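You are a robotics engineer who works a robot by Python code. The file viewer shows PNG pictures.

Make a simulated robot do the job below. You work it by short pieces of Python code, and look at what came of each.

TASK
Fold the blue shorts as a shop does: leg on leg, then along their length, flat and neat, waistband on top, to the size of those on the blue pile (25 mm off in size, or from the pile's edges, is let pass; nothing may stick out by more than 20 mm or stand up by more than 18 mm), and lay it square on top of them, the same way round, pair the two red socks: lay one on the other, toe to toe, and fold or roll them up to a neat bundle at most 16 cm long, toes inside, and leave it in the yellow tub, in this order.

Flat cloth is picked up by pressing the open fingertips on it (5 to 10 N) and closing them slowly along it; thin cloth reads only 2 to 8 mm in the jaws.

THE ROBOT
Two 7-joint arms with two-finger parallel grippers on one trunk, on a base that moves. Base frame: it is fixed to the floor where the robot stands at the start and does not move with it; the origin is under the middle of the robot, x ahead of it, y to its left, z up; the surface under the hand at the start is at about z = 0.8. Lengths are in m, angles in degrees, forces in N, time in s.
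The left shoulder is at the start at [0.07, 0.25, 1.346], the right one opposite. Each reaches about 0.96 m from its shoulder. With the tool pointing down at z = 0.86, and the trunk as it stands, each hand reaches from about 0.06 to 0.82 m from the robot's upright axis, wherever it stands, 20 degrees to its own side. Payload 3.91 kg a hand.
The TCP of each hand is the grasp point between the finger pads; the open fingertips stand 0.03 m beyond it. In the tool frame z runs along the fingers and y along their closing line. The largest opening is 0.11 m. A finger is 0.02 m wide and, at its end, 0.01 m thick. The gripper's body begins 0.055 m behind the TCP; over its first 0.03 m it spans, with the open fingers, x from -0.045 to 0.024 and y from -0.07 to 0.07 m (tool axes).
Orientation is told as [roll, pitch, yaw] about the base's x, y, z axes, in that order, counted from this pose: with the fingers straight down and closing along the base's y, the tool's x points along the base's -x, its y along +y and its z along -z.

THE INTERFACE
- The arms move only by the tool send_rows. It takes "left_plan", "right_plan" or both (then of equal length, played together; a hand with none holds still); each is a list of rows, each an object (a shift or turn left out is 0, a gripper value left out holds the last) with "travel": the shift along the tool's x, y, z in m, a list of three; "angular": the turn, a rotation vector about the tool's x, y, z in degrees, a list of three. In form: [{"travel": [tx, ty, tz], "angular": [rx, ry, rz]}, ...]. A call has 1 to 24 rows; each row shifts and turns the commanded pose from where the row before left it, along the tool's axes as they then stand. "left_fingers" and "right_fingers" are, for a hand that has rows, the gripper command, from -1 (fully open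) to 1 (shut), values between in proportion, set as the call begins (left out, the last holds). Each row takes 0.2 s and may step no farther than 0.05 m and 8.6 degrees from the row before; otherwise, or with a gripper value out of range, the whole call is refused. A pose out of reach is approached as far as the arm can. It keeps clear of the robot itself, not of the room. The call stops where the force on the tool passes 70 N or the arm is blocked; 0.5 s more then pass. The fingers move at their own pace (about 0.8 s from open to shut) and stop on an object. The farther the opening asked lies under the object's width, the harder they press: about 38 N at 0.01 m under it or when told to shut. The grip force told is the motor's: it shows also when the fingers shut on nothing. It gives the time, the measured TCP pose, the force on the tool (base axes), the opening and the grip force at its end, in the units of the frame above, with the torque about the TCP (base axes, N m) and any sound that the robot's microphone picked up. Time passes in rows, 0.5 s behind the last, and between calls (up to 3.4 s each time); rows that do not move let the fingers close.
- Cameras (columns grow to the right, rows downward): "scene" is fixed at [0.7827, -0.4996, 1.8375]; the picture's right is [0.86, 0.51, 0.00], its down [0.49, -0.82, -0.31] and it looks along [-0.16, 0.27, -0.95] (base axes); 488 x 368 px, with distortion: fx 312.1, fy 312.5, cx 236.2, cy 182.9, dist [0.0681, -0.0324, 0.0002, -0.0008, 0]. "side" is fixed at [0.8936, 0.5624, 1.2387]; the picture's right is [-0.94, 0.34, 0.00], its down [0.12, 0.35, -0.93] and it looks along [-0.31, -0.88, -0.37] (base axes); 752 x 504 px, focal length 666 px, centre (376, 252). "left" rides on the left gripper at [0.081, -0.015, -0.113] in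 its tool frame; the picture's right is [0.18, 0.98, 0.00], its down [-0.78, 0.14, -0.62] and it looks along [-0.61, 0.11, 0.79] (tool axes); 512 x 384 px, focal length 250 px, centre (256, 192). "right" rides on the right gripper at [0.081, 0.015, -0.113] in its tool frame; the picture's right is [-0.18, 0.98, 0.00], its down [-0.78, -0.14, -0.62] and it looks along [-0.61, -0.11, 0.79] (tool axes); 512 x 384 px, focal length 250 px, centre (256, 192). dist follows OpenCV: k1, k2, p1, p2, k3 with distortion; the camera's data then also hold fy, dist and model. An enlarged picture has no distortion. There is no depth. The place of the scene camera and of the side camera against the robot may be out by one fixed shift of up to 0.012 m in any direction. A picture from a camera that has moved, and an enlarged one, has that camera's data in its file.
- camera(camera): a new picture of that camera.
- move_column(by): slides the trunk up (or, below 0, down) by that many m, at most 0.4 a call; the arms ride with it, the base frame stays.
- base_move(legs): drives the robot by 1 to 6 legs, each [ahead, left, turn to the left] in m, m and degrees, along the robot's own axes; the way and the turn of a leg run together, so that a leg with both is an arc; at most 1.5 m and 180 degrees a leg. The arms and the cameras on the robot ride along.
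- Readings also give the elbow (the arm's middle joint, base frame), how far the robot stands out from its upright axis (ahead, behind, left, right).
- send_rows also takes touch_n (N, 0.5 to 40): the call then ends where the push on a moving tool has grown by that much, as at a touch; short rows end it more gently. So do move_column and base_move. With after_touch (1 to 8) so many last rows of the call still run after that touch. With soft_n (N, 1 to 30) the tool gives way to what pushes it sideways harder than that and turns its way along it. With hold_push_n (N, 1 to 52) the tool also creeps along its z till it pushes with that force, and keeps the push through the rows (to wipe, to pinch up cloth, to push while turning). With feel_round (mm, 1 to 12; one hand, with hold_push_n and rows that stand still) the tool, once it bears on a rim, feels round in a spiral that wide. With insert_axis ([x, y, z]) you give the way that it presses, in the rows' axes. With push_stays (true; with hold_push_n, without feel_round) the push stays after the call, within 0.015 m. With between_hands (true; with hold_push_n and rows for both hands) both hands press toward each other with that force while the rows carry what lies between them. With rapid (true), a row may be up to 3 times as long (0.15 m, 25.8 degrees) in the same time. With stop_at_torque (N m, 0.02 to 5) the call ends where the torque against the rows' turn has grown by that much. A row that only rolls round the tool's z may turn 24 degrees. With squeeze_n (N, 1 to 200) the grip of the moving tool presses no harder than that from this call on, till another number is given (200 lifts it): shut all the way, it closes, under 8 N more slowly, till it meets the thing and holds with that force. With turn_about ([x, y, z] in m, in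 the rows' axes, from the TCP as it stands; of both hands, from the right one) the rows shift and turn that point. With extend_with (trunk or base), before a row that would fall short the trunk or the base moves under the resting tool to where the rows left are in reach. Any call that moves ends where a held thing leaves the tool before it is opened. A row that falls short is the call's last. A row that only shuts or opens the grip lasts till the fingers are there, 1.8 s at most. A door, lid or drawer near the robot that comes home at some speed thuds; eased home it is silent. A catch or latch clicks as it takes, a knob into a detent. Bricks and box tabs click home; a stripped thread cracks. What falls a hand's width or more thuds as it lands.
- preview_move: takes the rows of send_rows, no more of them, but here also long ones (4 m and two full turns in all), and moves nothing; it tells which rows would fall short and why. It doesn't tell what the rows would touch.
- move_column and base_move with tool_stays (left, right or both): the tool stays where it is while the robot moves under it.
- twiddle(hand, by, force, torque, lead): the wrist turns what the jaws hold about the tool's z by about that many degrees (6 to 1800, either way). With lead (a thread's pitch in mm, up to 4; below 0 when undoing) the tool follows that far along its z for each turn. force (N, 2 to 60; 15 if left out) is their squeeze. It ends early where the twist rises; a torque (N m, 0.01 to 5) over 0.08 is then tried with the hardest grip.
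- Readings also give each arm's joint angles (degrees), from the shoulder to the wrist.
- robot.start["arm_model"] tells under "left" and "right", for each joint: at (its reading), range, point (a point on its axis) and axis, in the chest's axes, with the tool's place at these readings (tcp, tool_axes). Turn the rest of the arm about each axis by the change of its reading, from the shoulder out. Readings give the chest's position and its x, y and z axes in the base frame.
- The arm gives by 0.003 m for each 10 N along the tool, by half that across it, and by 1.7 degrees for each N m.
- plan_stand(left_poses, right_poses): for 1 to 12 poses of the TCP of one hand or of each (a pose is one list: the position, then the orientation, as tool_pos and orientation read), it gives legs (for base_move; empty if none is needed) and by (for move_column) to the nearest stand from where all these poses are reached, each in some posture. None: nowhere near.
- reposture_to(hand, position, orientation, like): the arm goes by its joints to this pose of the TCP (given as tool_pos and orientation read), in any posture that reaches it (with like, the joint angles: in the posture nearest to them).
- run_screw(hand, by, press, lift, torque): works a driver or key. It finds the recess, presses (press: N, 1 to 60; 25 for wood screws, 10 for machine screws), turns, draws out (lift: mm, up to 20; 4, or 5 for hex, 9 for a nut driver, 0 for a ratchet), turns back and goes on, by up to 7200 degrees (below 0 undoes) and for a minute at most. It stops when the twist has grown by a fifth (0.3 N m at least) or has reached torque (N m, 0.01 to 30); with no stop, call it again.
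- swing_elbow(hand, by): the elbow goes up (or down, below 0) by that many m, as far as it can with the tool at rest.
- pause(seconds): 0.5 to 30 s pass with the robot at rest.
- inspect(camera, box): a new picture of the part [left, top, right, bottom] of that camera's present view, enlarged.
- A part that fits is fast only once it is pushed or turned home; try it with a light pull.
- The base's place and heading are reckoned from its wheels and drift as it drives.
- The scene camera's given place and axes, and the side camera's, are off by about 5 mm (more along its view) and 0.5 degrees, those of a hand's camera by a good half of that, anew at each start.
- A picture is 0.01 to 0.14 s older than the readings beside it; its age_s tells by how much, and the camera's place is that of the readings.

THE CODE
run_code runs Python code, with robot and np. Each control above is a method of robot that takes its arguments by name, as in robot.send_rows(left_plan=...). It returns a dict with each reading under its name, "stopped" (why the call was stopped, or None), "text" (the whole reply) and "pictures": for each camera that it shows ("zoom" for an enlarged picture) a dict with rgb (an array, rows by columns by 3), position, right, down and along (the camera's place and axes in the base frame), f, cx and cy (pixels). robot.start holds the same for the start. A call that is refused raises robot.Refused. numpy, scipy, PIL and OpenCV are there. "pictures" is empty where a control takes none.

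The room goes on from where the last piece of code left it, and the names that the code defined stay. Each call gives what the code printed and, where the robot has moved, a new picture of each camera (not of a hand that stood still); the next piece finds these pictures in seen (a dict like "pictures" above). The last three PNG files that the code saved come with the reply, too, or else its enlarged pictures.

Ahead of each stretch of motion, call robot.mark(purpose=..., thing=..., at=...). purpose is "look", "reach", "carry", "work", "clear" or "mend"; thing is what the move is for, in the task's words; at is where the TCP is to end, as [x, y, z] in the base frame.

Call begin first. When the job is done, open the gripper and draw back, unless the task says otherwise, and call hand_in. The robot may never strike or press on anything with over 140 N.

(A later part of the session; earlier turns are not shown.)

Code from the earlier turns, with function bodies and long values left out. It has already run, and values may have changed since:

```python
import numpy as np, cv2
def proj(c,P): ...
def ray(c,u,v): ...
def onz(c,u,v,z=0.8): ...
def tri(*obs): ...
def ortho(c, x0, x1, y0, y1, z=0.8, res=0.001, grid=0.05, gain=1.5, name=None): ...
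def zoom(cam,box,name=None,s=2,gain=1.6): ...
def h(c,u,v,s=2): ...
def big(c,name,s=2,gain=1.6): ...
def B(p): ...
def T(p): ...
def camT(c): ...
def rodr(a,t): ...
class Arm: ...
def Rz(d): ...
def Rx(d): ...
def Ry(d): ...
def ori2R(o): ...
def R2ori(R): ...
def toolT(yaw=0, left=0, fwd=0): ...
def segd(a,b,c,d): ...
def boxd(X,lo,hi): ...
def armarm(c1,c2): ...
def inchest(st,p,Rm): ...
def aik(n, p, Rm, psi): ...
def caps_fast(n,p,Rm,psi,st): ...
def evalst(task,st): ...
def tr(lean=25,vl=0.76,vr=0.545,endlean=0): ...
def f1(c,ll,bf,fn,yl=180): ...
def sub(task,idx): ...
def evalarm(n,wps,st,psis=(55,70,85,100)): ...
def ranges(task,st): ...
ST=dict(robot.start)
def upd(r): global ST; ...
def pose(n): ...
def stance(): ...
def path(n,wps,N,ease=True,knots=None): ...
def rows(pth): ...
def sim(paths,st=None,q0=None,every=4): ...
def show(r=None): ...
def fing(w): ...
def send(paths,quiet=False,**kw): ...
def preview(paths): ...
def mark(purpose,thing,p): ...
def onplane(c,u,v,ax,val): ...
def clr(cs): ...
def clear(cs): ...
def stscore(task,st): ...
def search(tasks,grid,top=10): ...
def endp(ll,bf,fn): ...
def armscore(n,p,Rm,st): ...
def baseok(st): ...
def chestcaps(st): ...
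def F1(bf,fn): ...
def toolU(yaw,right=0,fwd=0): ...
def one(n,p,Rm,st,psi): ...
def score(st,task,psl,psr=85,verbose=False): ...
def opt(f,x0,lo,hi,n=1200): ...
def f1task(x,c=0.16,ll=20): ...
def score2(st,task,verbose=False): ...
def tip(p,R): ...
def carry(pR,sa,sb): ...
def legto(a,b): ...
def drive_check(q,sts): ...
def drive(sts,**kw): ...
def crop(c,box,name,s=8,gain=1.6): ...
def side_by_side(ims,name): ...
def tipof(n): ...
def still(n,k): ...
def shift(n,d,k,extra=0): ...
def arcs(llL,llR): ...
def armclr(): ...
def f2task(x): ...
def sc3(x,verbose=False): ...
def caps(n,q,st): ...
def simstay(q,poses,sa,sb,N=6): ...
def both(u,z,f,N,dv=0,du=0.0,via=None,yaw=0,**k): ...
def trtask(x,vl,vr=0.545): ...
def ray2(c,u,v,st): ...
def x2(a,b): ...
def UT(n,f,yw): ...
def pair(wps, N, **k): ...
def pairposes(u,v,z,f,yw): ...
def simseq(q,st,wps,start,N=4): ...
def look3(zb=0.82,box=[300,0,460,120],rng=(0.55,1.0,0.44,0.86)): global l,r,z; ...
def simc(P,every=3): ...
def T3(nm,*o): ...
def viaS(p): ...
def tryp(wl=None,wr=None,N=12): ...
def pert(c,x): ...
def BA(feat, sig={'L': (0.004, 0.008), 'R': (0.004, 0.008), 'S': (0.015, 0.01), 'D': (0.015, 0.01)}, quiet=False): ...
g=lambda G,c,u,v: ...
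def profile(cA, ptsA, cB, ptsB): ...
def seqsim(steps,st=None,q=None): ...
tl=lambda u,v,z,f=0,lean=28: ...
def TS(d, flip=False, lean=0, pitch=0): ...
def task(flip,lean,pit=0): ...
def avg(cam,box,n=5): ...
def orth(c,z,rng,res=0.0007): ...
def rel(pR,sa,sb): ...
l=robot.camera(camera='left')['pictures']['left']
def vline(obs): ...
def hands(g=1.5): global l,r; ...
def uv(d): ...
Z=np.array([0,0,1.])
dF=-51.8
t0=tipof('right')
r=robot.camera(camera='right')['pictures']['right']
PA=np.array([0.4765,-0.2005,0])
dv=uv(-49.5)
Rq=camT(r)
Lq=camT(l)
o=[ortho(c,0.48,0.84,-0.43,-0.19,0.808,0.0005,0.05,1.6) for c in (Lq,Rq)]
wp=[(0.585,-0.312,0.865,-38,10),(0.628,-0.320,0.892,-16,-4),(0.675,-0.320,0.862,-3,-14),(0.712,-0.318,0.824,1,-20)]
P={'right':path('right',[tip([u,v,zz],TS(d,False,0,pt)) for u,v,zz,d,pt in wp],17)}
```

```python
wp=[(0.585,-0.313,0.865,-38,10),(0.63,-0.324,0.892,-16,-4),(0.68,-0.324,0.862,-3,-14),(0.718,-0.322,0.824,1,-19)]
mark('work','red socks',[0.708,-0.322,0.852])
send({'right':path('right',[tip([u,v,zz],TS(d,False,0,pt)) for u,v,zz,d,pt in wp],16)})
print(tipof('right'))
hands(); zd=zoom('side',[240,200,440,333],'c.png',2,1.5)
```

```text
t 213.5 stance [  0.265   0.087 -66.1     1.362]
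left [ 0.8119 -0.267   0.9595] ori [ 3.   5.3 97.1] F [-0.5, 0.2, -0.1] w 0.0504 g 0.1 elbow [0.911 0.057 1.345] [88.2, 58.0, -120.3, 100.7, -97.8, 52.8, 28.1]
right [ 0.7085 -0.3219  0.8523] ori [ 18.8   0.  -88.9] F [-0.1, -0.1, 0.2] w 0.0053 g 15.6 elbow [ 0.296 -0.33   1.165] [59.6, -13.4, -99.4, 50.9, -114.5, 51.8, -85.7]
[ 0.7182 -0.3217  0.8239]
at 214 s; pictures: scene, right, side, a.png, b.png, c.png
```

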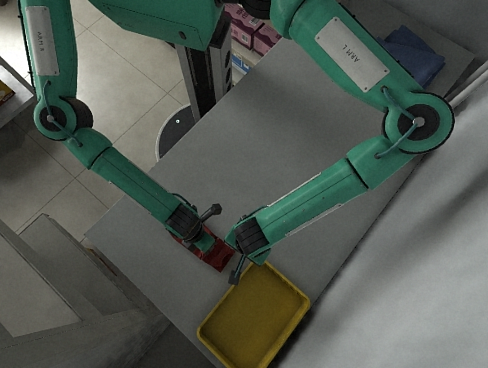

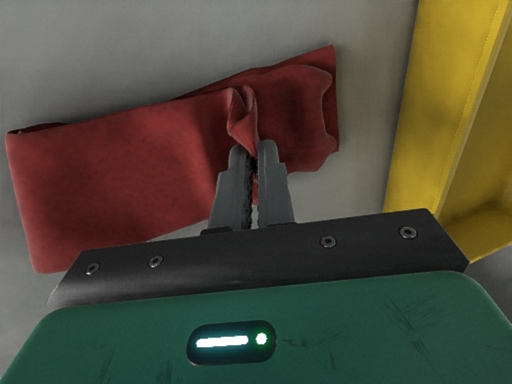

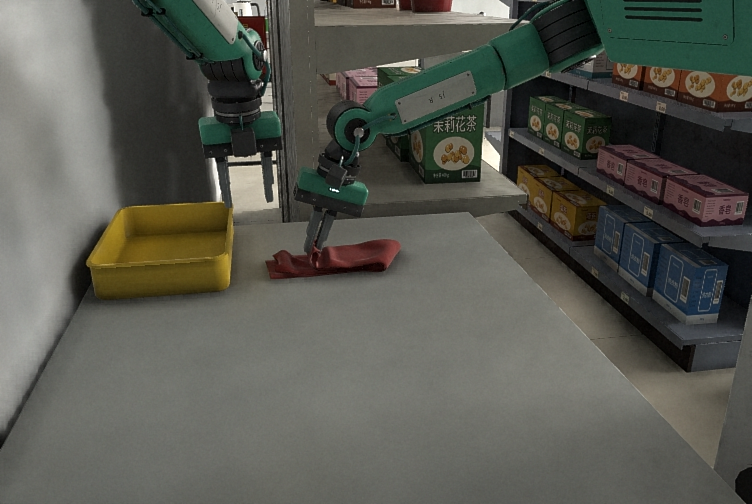

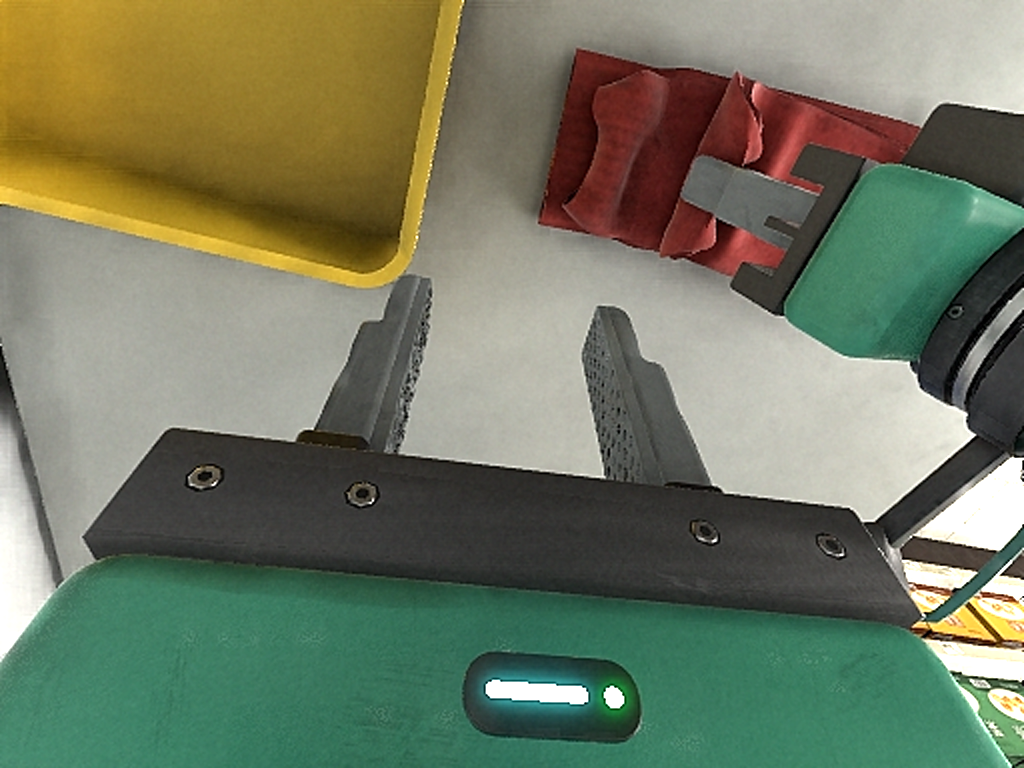

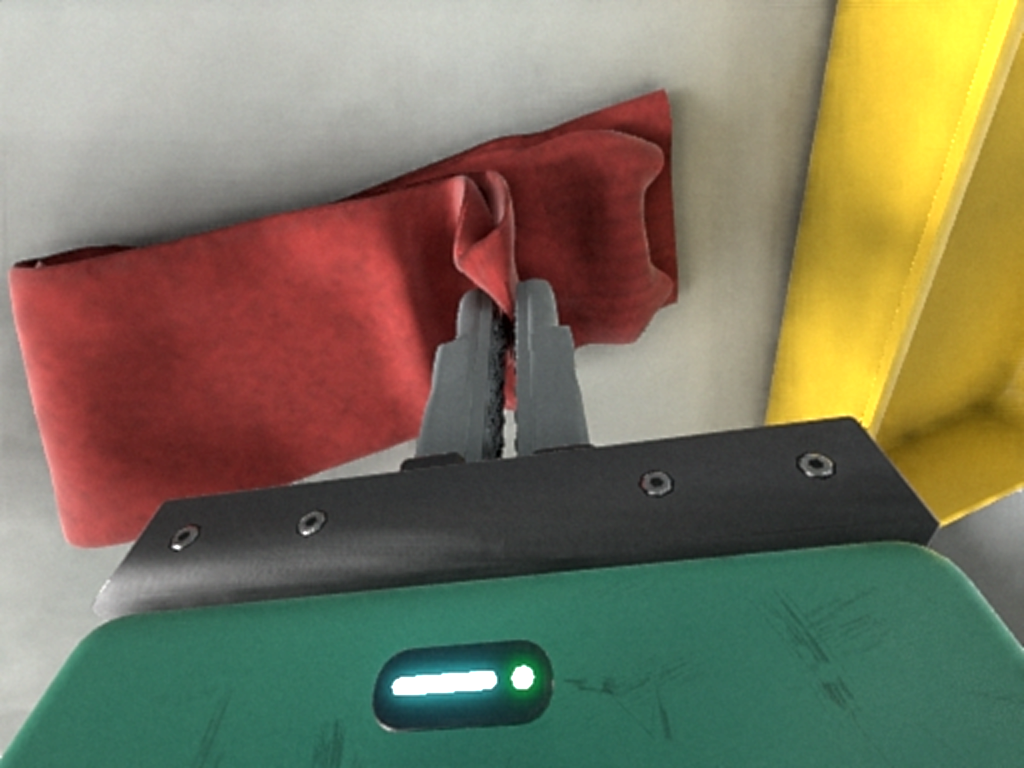

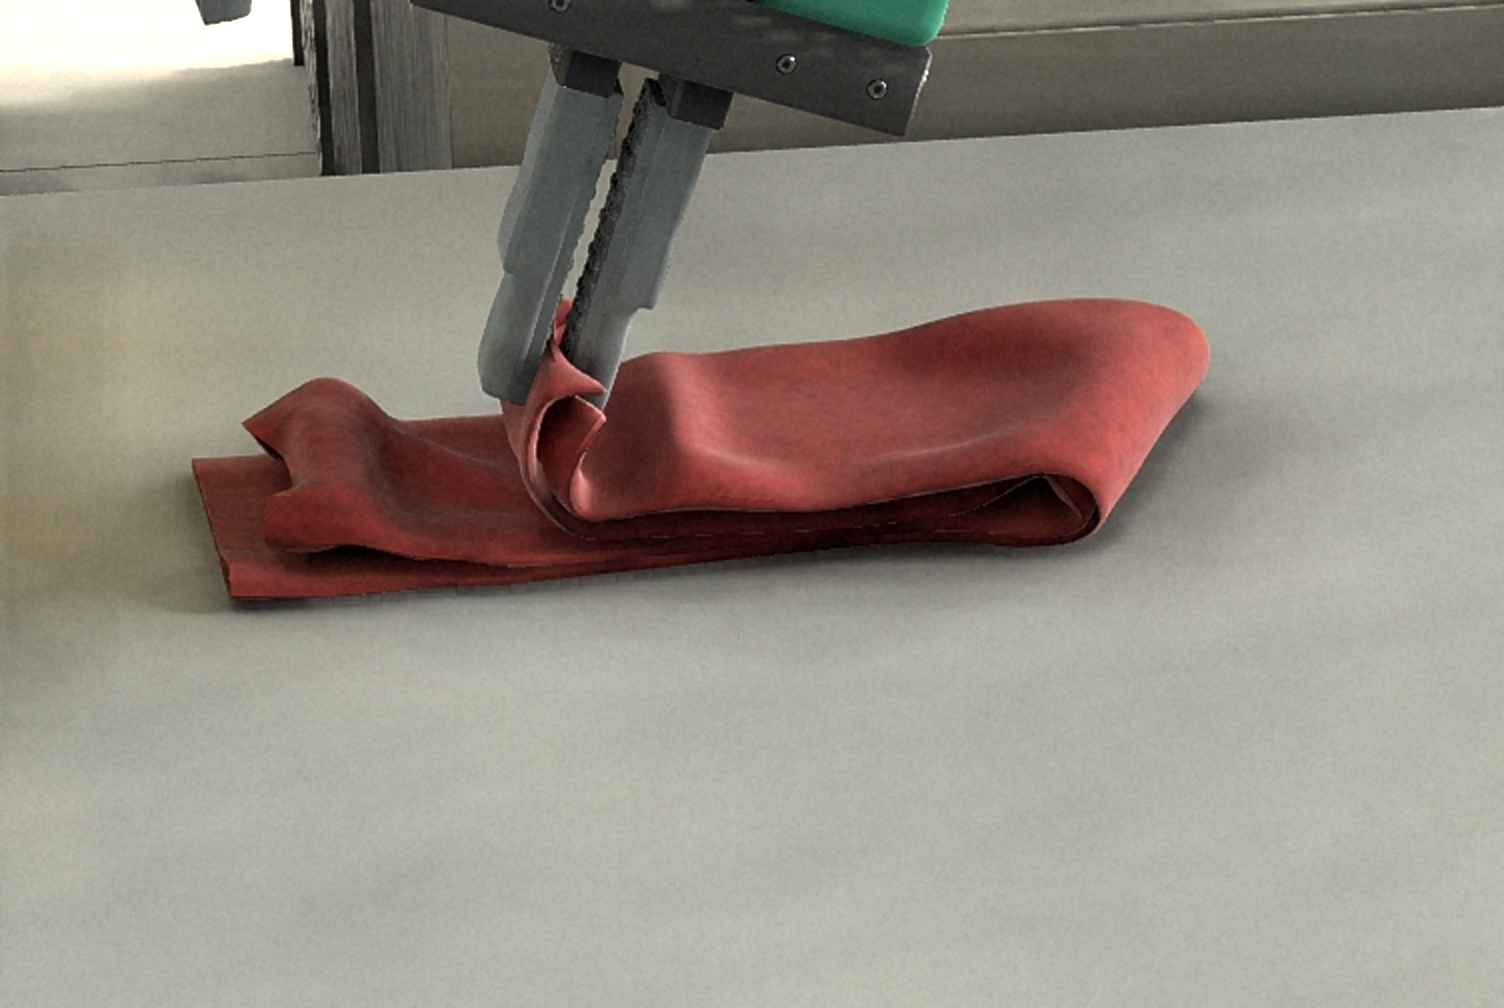

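```python
Rq=camT(r); Lq=camT(l)
zr=zoom('right',[400,0,512,230],'a.png',2,1.3); zl=zoom('left',[150,0,350,150],'b.png',2,1.3)
for zz in (0.86,0.865,0.87,0.875,0.88):
    print(zz,[np.round(onz(Lq,p[0]/2,p[1]/2,zz)[:2],4) for p in [(463,5),(425,200)]],[np.round(onz(Rq,p[0]/2,p[1]/2,zz)[:2],4) for p in [(1000,30),(880,390)]])
for p in [(577,49),(539,223)]: print('cuff',np.round(onz(Lq,p[0]/2,p[1]/2,0.805),4))
Dq=camT(robot.camera(camera='side')['pictures']['side'])
for p in [(233,203),(231,254),(88,262)]: print([np.round(onz(Dq,*p,zz),3) for zz in (0.86,0.87,0.88)])
```

```text
0.86 [array([ 0.8459, -0.3473]), array([ 0.8453, -0.2797])] [array([ 0.8401, -0.267 ]), array([ 0.8439, -0.3802])]
0.865 [array([ 0.8457, -0.347 ]), array([ 0.8451, -0.2809])] [array([ 0.8325, -0.2658]), array([ 0.8361, -0.3735])]
0.87 [array([ 0.8456, -0.3467]), array([ 0.845 , -0.2822])] [array([ 0.8249, -0.2646]), array([ 0.8283, -0.3668])]
0.875 [array([ 0.8454, -0.3464]), array([ 0.8449, -0.2834])] [array([ 0.8173, -0.2634]), array([ 0.8206, -0.3601])]
0.88 [array([ 0.8453, -0.3461]), array([ 0.8447, -0.2847])] [array([ 0.8098, -0.2622]), array([ 0.8128, -0.3533])]
cuff [ 0.7939 -0.3505  0.805 ]
cuff [ 0.7854 -0.2711  0.805 ]
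[array([ 0.845, -0.525,  0.86 ]), array([ 0.844, -0.492,  0.87 ]), array([ 0.842, -0.46 ,  0.88 ])]
[array([ 0.842, -0.262,  0.86 ]), array([ 0.84 , -0.236,  0.87 ]), array([ 0.839, -0.211,  0.88 ])]
[array([ 1.049, -0.266,  0.86 ]), array([ 1.042, -0.24 ,  0.87 ]), array([ 1.035, -0.214,  0.88 ])]
at 214 s; pictures: a.png, b.png
```

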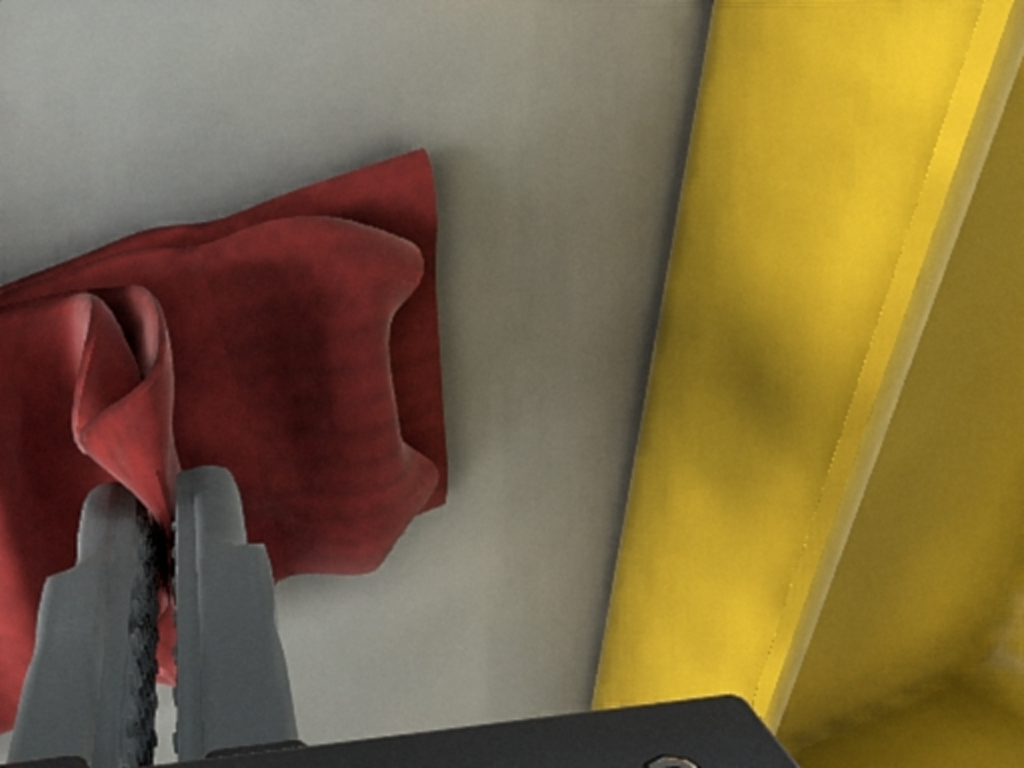

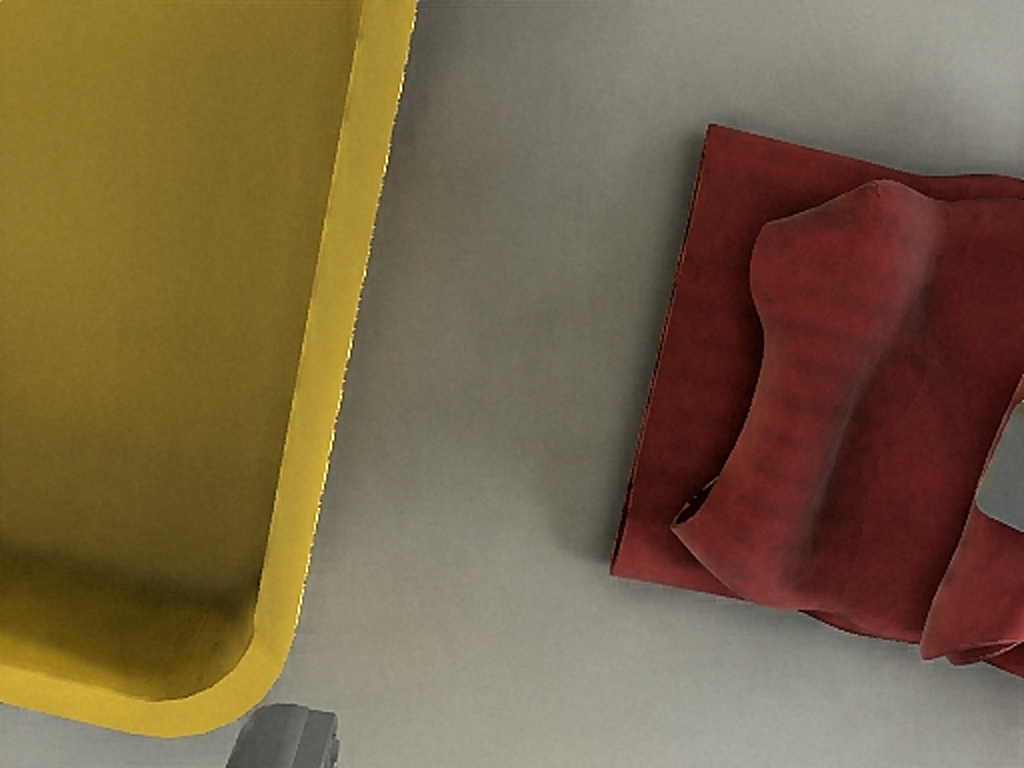

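```python
mark('clear','red socks',[0.42,-0.33,1.0])
send({'right':shift('right',[-0.002,0,0.005],3)},right_fingers=fing(0.022),squeeze_n=200)
dC=6.0; CC=np.array([0.7697,-0.3131,0])
mark('reach','red socks',[0.773,-0.313,0.855])
PR=path('right',[tip([0.695,-0.322,0.865],TS(0,False,0,-18)),tip([0.56,-0.33,0.93],TS(-20,False,0,-10)),tip([0.43,-0.33,0.96],TS(-45))],15)
PL=path('left',[tip([0.80,-0.285,0.915],TS(dC,True,4,3)),tip(CC+[0.002,0,0.865],TS(dC,True,1,5)),tip(CC+0.822*Z,TS(dC,True,0,5.5))],15,knots=[0,1.2,2.1,3])
P={'left':PL,'right':PR}; simc(P,3)
send(P)
print(tipof('left'))
l=robot.camera(camera='left')['pictures']['left']; big(l,'a.png',2,1.5); zd=zoom('side',[220,190,440,337],'c.png',2,1.5)
```

```text
t 214.7 stance [  0.265   0.087 -66.1     1.362]
left [ 0.8119 -0.2669  0.9594] ori [ 3.   5.3 97.1] F [-0.4, 0.2, -0.1] w 0.0504 g 0.1 elbow [0.911 0.057 1.345] [88.2, 58.0, -120.3, 100.7, -97.8, 52.8, 28.1]
right [ 0.7068 -0.3217  0.8568] ori [ 19.    0.3 -88.9] F [0.0, -0.2, 0.3] w 0.0222 g 0.0 elbow [ 0.293 -0.335  1.166] [60.0, -12.7, -99.2, 52.3, -114.4, 52.0, -85.1]
 0 | l e0.000 el[0.91 0.05 1.34] 0.080 wall q[  88   57 -120  100  -97   53   28] | r e0.000 el[ 0.3  -0.33  1.17] 0.178 Rshelf q[  60  -13  -99   51 -114   52  -86] aa 0.048
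 3 | l e0.000 el[0.91 0.05 1.34] 0.082 wall q[  87   56 -120   99  -97   53   28] | r e0.000 el[ 0.27 -0.37  1.19] 0.140 Rshelf q[  64   -7  -99   65 -116   58  -76] aa 0.030
 6 | l e0.000 el[0.91 0.03 1.34] 0.086 wall q[  86   54 -120   97  -96   53   28] | r e0.000 el[ 0.22 -0.41  1.21] 0.100 Rshelf q[  68    3  -99   83 -118   67  -58] aa 0.067
 9 | l e0.000 el[ 0.89 -0.01  1.31] 0.102 wall q[  82   47 -119   90  -93   51   27] | r e0.000 el[ 0.16 -0.43  1.22] 0.090 Rshelf q[  69   11  -98   95 -118   75  -44] aa 0.116
12 | l e0.000 el[ 0.88 -0.03  1.29] 0.113 wall q[  78   44 -119   85  -91   50   25] | r e0.000 el[ 0.12 -0.45  1.23] 0.105 Rshelf q[  69   18  -96  104 -115   81  -31] aa 0.188
15 | l e0.000 el[ 0.88 -0.04  1.28] 0.119 wall q[  76   42 -119   82  -90   48   23] | r e0.000 el[ 0.08 -0.45  1.23] 0.121 Rshelf q[  69   23  -95  109 -113   84  -23] aa 0.225
t 218.3 stance [  0.263   0.087 -66.1     1.361]
left [ 0.7725 -0.3127  0.8523] ori [ 5.6  0.2 96.2] F [-0.4, 0.6, 0.4] w 0.0504 g 0.1 elbow [ 0.873 -0.034  1.28 ] [76.5, 43.0, -119.5, 83.2, -90.9, 48.0, 23.6]
right [ 0.4293 -0.33    0.9911] ori [   0.1   -0.1 -134.7] F [-0.1, -0.1, 0.1] w 0.0222 g 0.0 elbow [ 0.08  -0.45   1.223] [68.8, 22.5, -94.4, 109.4, -113.0, 85.0, -22.7]
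[ 0.7696 -0.3131  0.8224]
at 218 s; pictures: scene, right, left, side, a.png, c.png
```

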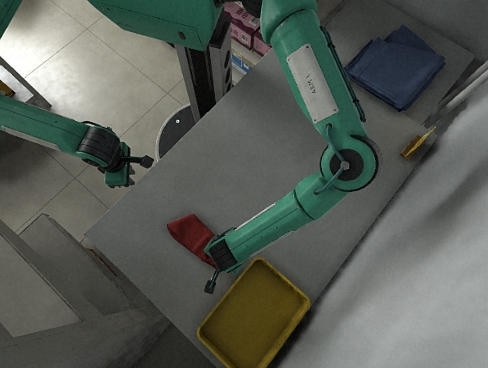

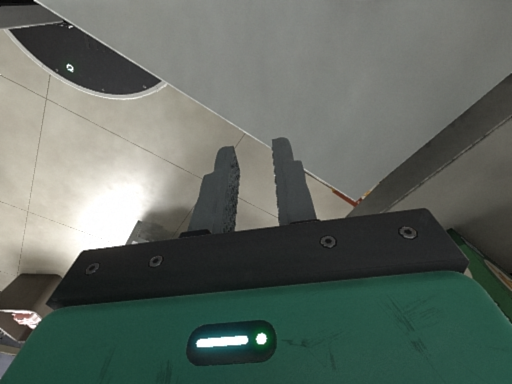

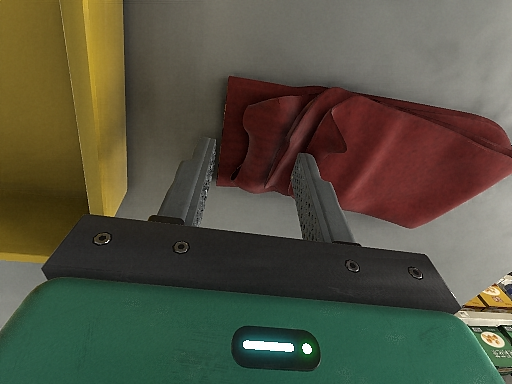

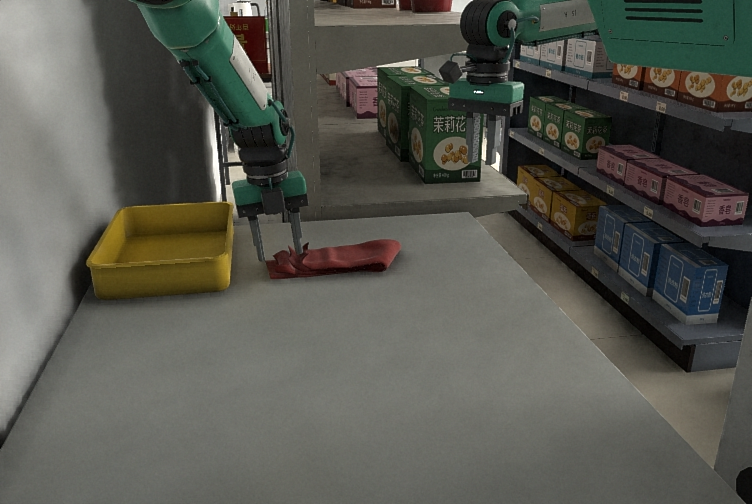

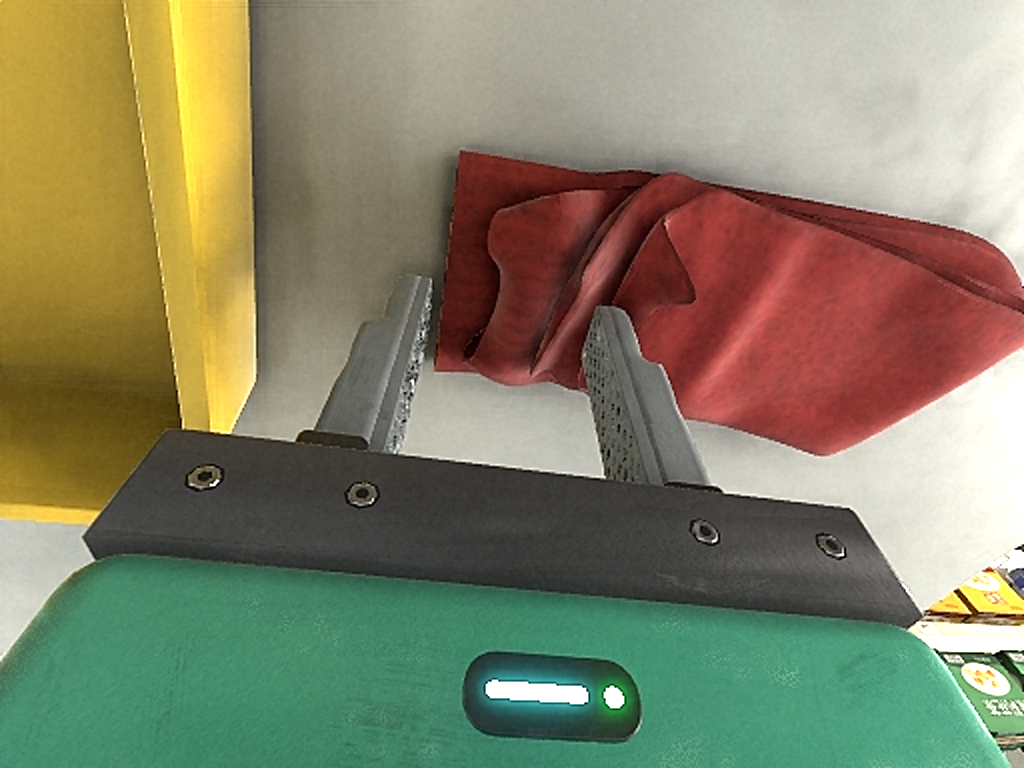

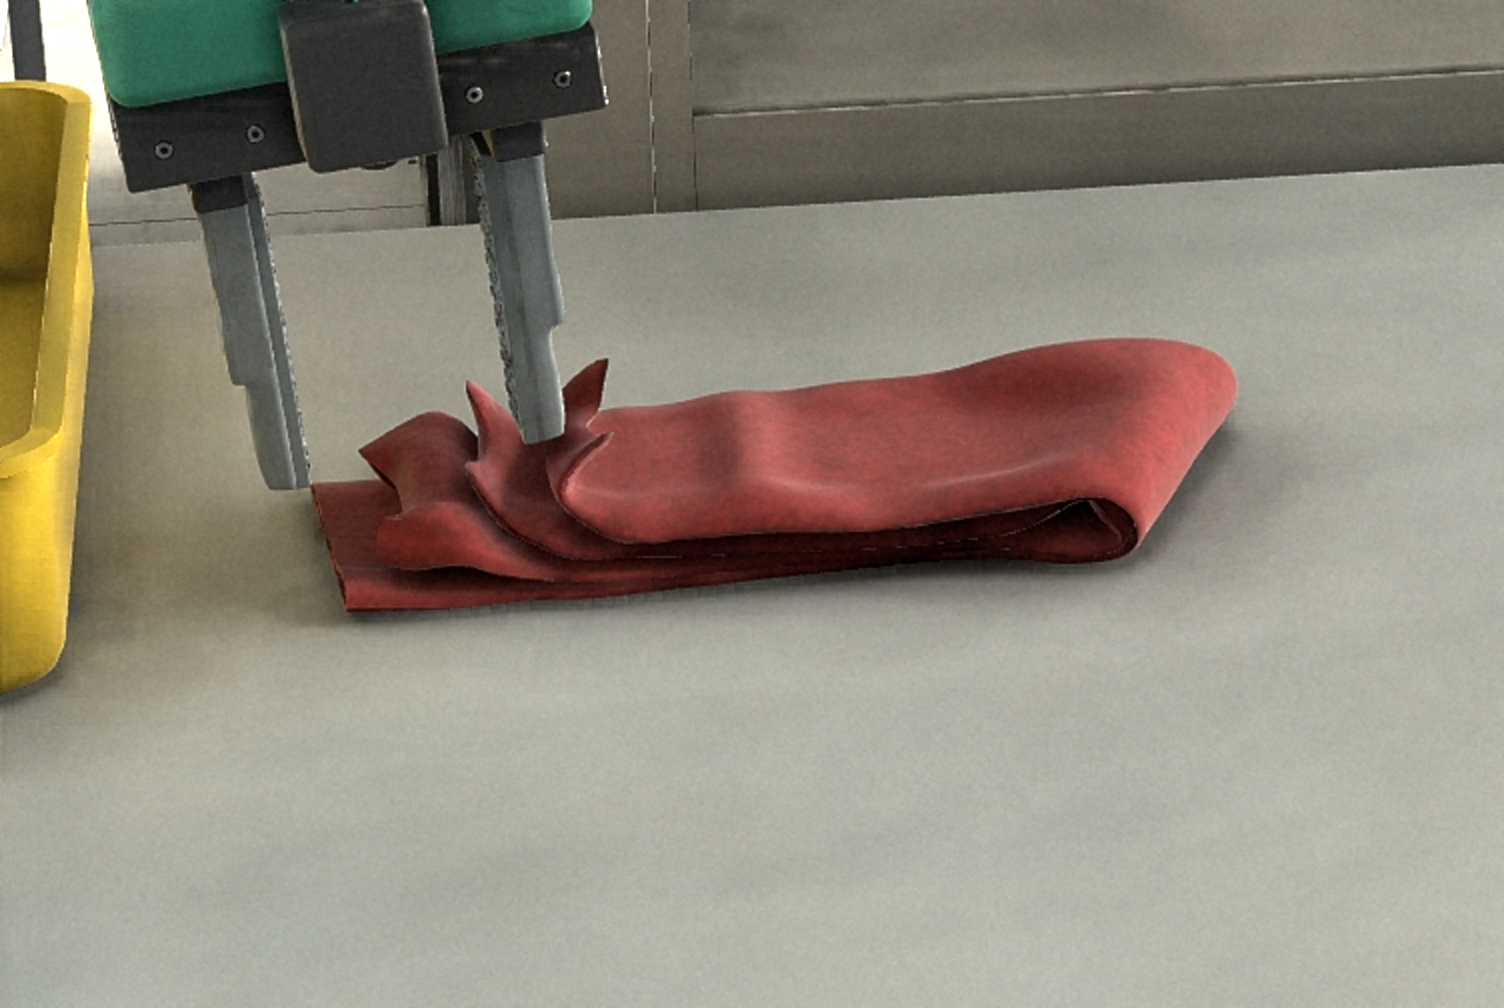

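```python
zl=zoom('left',[200,70,370,198],'a.png',2,1.9); zd=zoom('side',[250,230,330,284],'b.png',2,1.7)
Lz=camT(zl); Dz=camT(zd)
ortho(Lz,0.69,0.82,-0.37,-0.255,0.82,0.0002,0.01,1.9,'c.png');
```

```text
at 218 s; pictures: a.png, b.png, c.png
```

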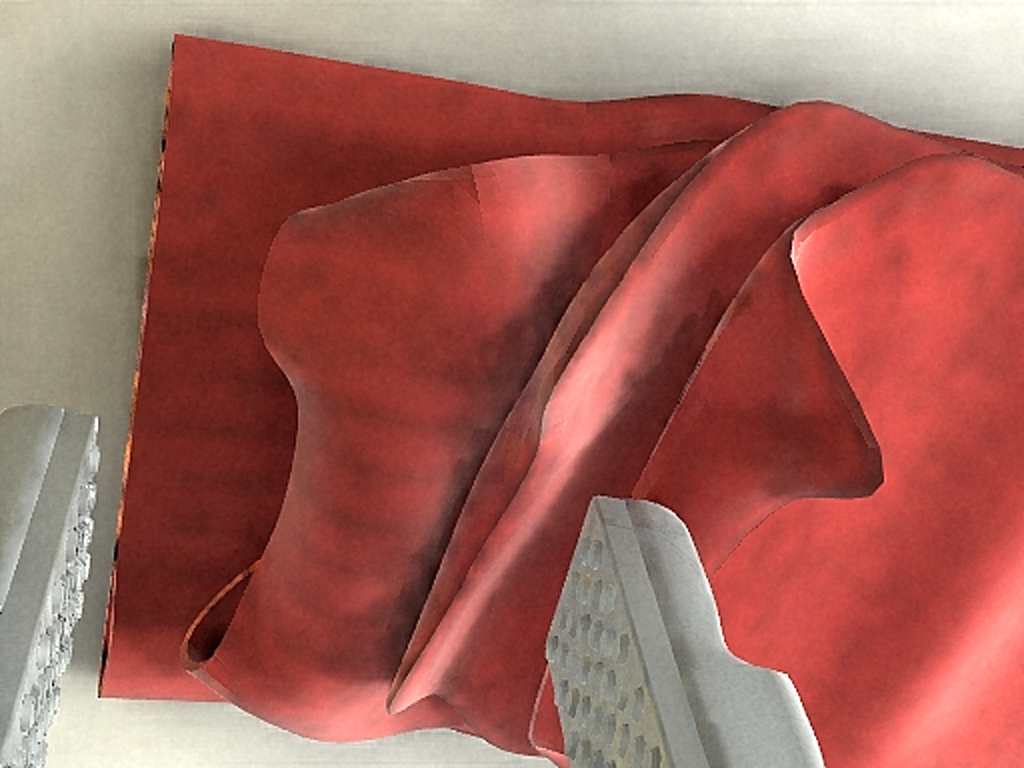

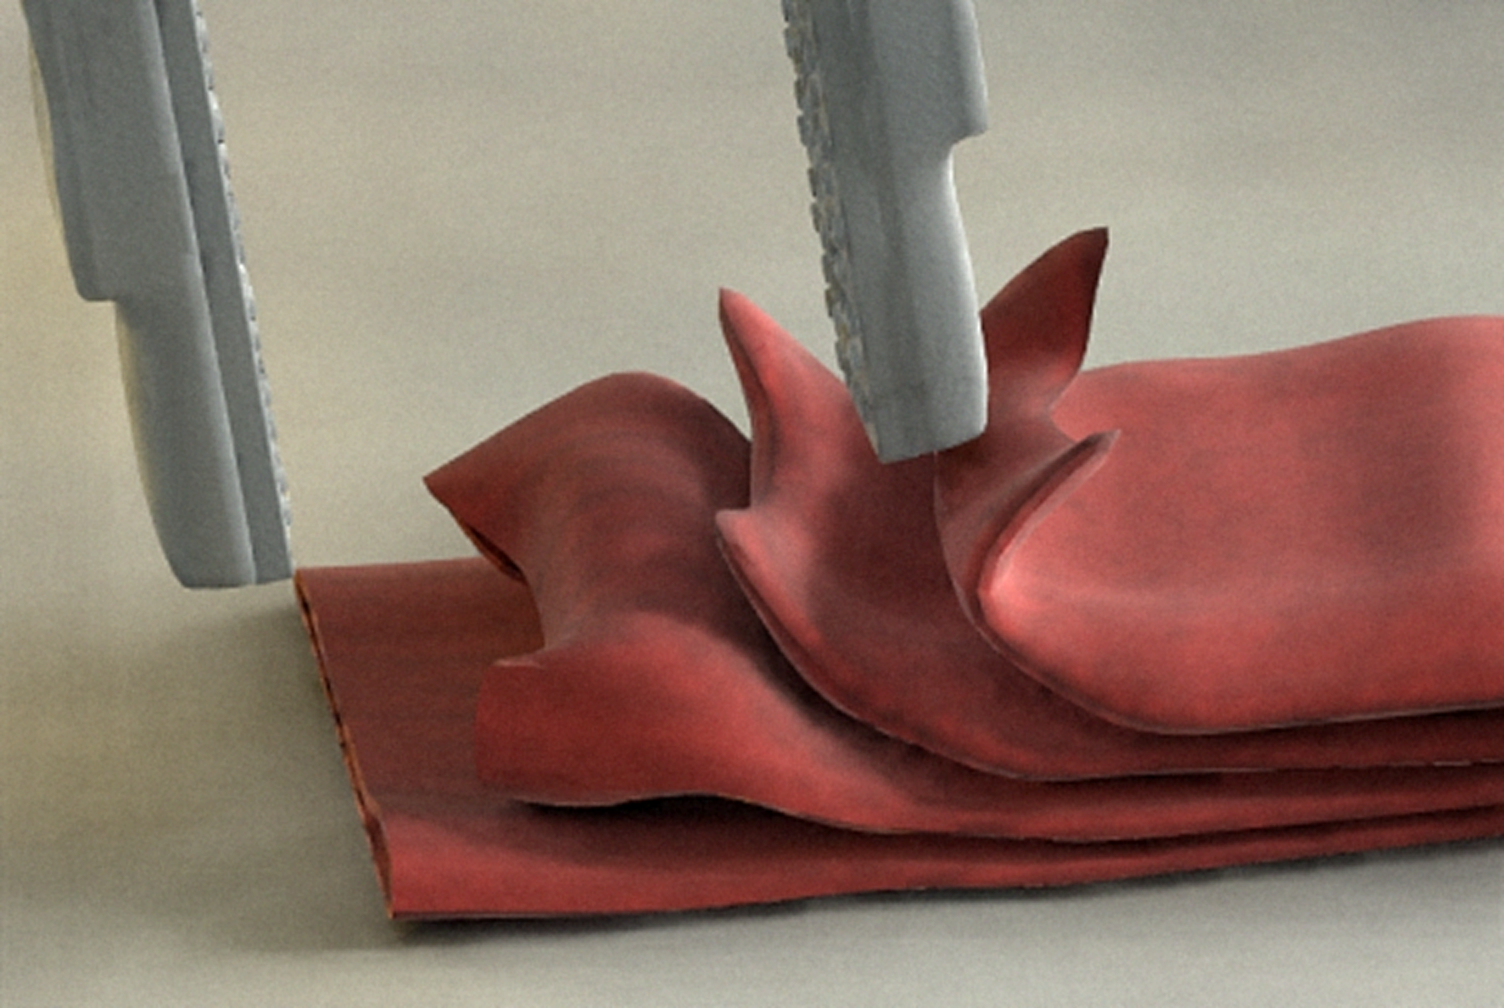

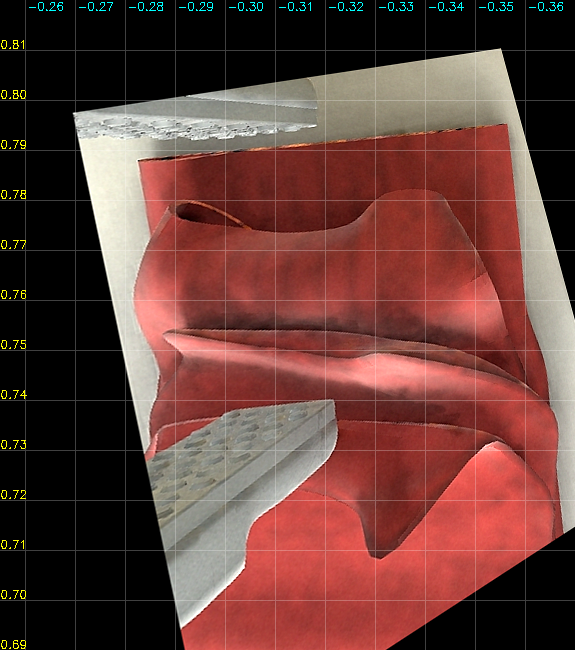

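```python
mark('work','red socks',[0.722,-0.317,0.846])
send({'left':path('left',[tip([0.772,-0.313,0.838],TS(dC,True,0,5))],2,ease=False)})
PL=path('left',[tip([0.769,-0.3135,0.838],TS(dC,True,0,5)),tip([0.767,-0.314,0.817],TS(dC,True,0,5)),tip([0.745,-0.316,0.8155],TS(dC,True,0,5)),tip([0.718,-0.318,0.8165],TS(dC,True,0,5))],13,ease=False,knots=[0,3,6,9.5,13])
send({'left':PL},left_fingers=fing(0.003))
print(tipof('left'))
l=robot.camera(camera='left')['pictures']['left']; big(l,'a.png',2,1.6); zd=zoom('side',[250,215,410,322],'c.png',2,1.6)
```

```text
t 219.1 stance [  0.263   0.087 -66.1     1.361]
left [ 0.7742 -0.3129  0.868 ] ori [ 4.9 -0.3 95.7] F [-0.4, 0.6, -0.1] w 0.0504 g 0.0 elbow [ 0.877 -0.032  1.29 ] [78.2, 43.6, -119.5, 84.7, -91.1, 50.0, 23.9]
right [ 0.4295 -0.3299  0.9911] ori [   0.1   -0.1 -134.6] F [-0.1, 0.1, 0.2] w 0.0222 g 0.1 elbow [ 0.08  -0.45   1.223] [68.9, 22.5, -94.5, 109.3, -113.0, 85.0, -22.7]
t 222.3 stance [  0.263   0.087 -66.1     1.362]
left [ 0.7202 -0.3183  0.8468] ori [ 5.1 -0.2 96. ] F [0.1, 0.3, 0.4] w 0.0026 g 2.3 elbow [ 0.861 -0.058  1.276] [76.4, 38.9, -120.6, 86.3, -95.2, 47.9, 32.7]
right [ 0.4296 -0.3301  0.991 ] ori [   0.1   -0.1 -134.6] F [0.1, -0.1, 0.2] w 0.0222 g 0.2 elbow [ 0.08  -0.45   1.224] [68.8, 22.5, -94.5, 109.3, -113.1, 84.9, -22.8]
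[ 0.7175 -0.3184  0.8169]
at 222 s; pictures: scene, left, side, a.png, c.png
```

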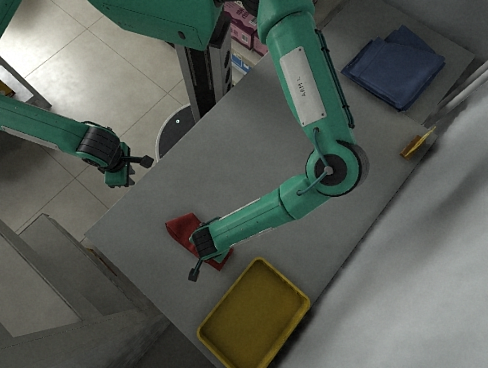

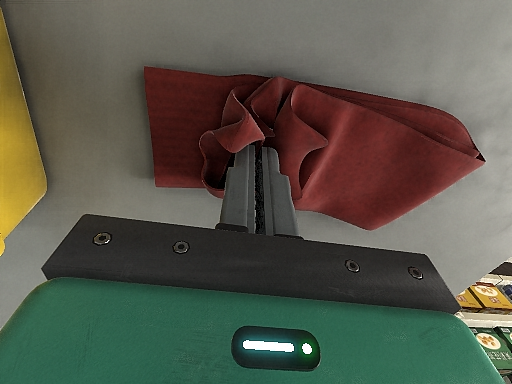

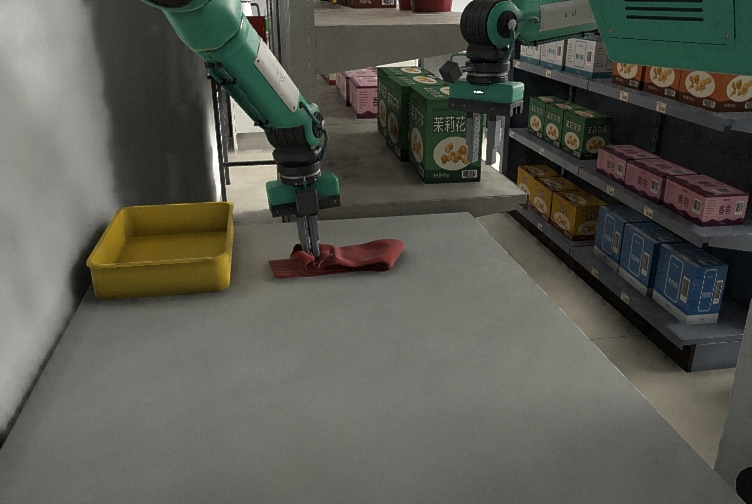

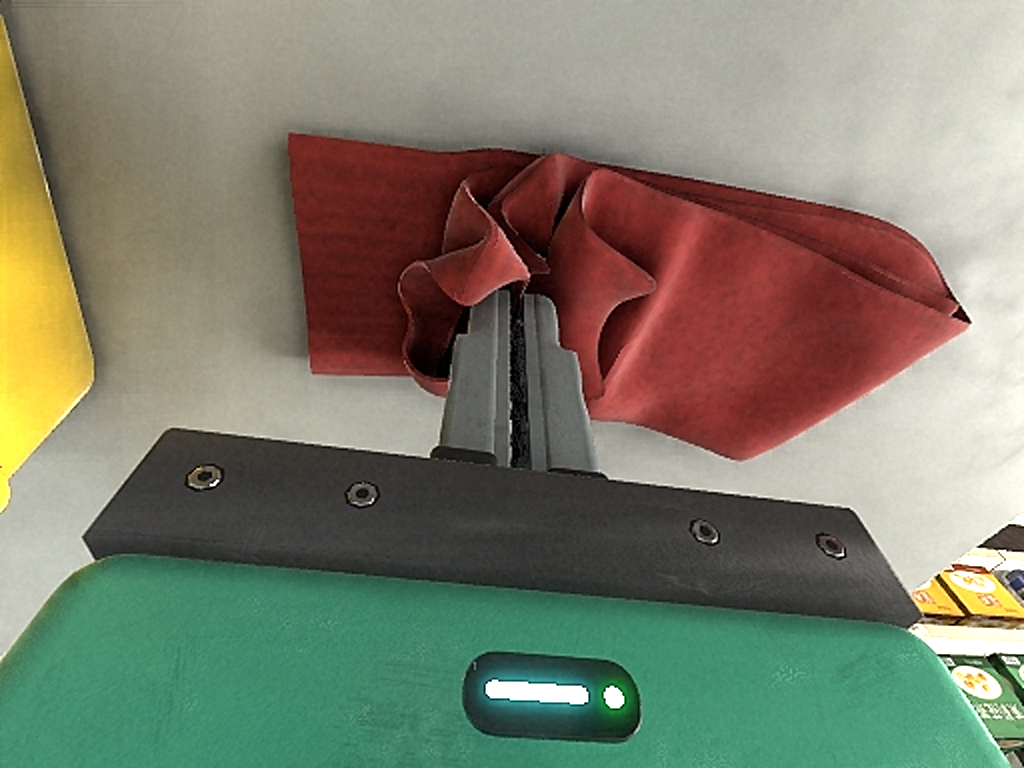

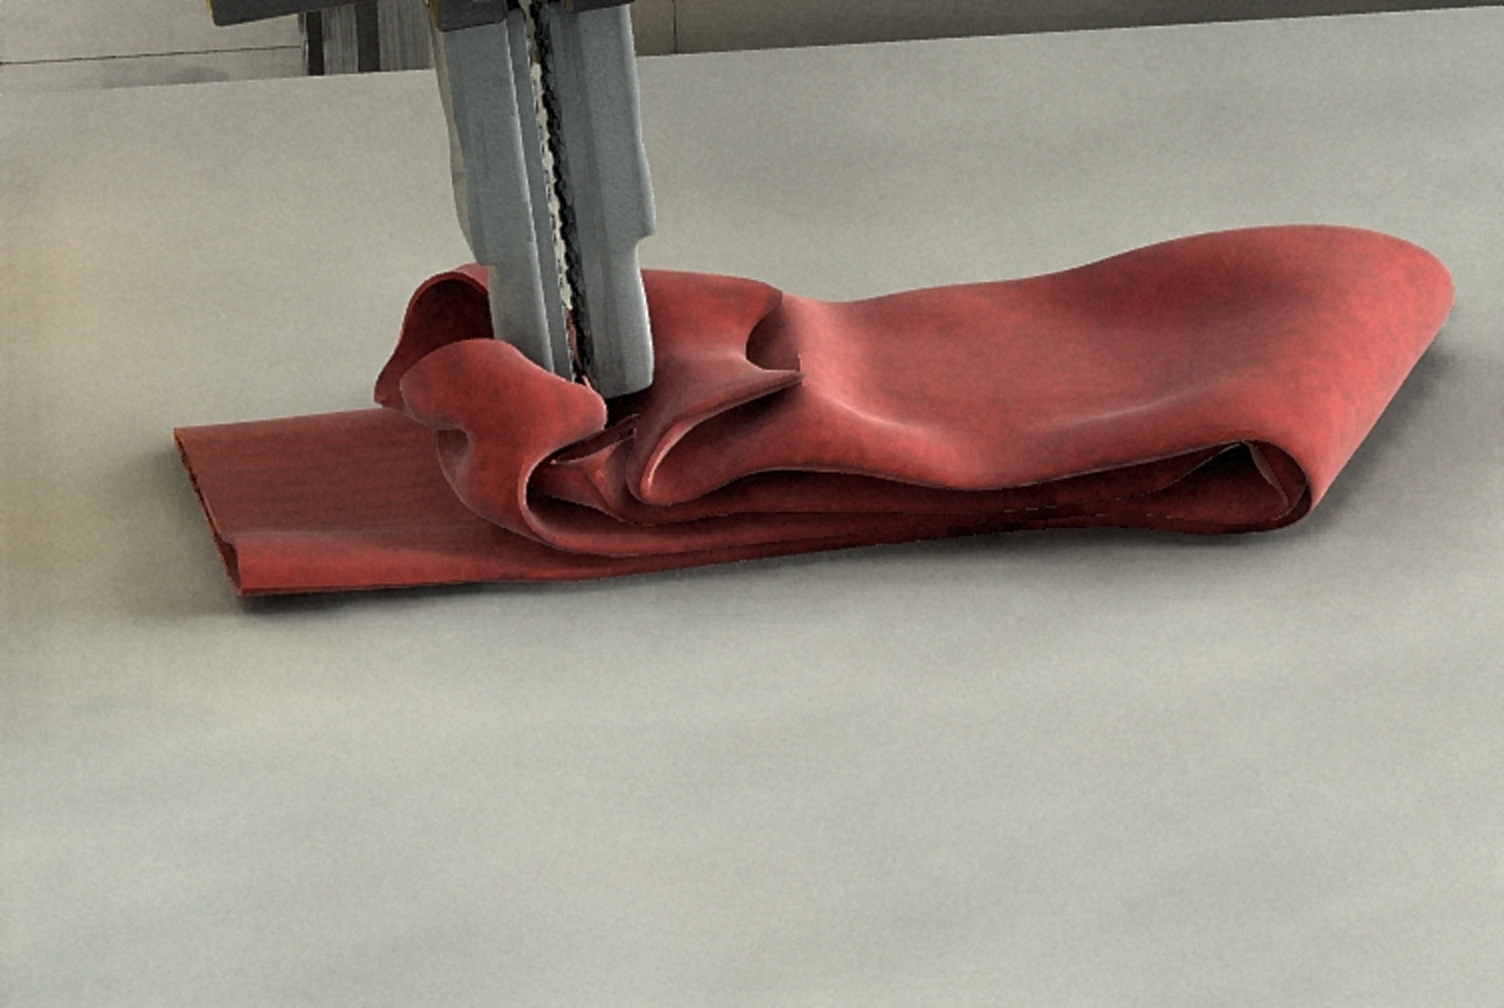

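```python
zl=zoom('left',[180,60,350,188],'a.png',2,1.9); zd=zoom('side',[270,230,350,284],'b.png',2,1.9)
```

```text
at 222 s; pictures: a.png, b.png
```

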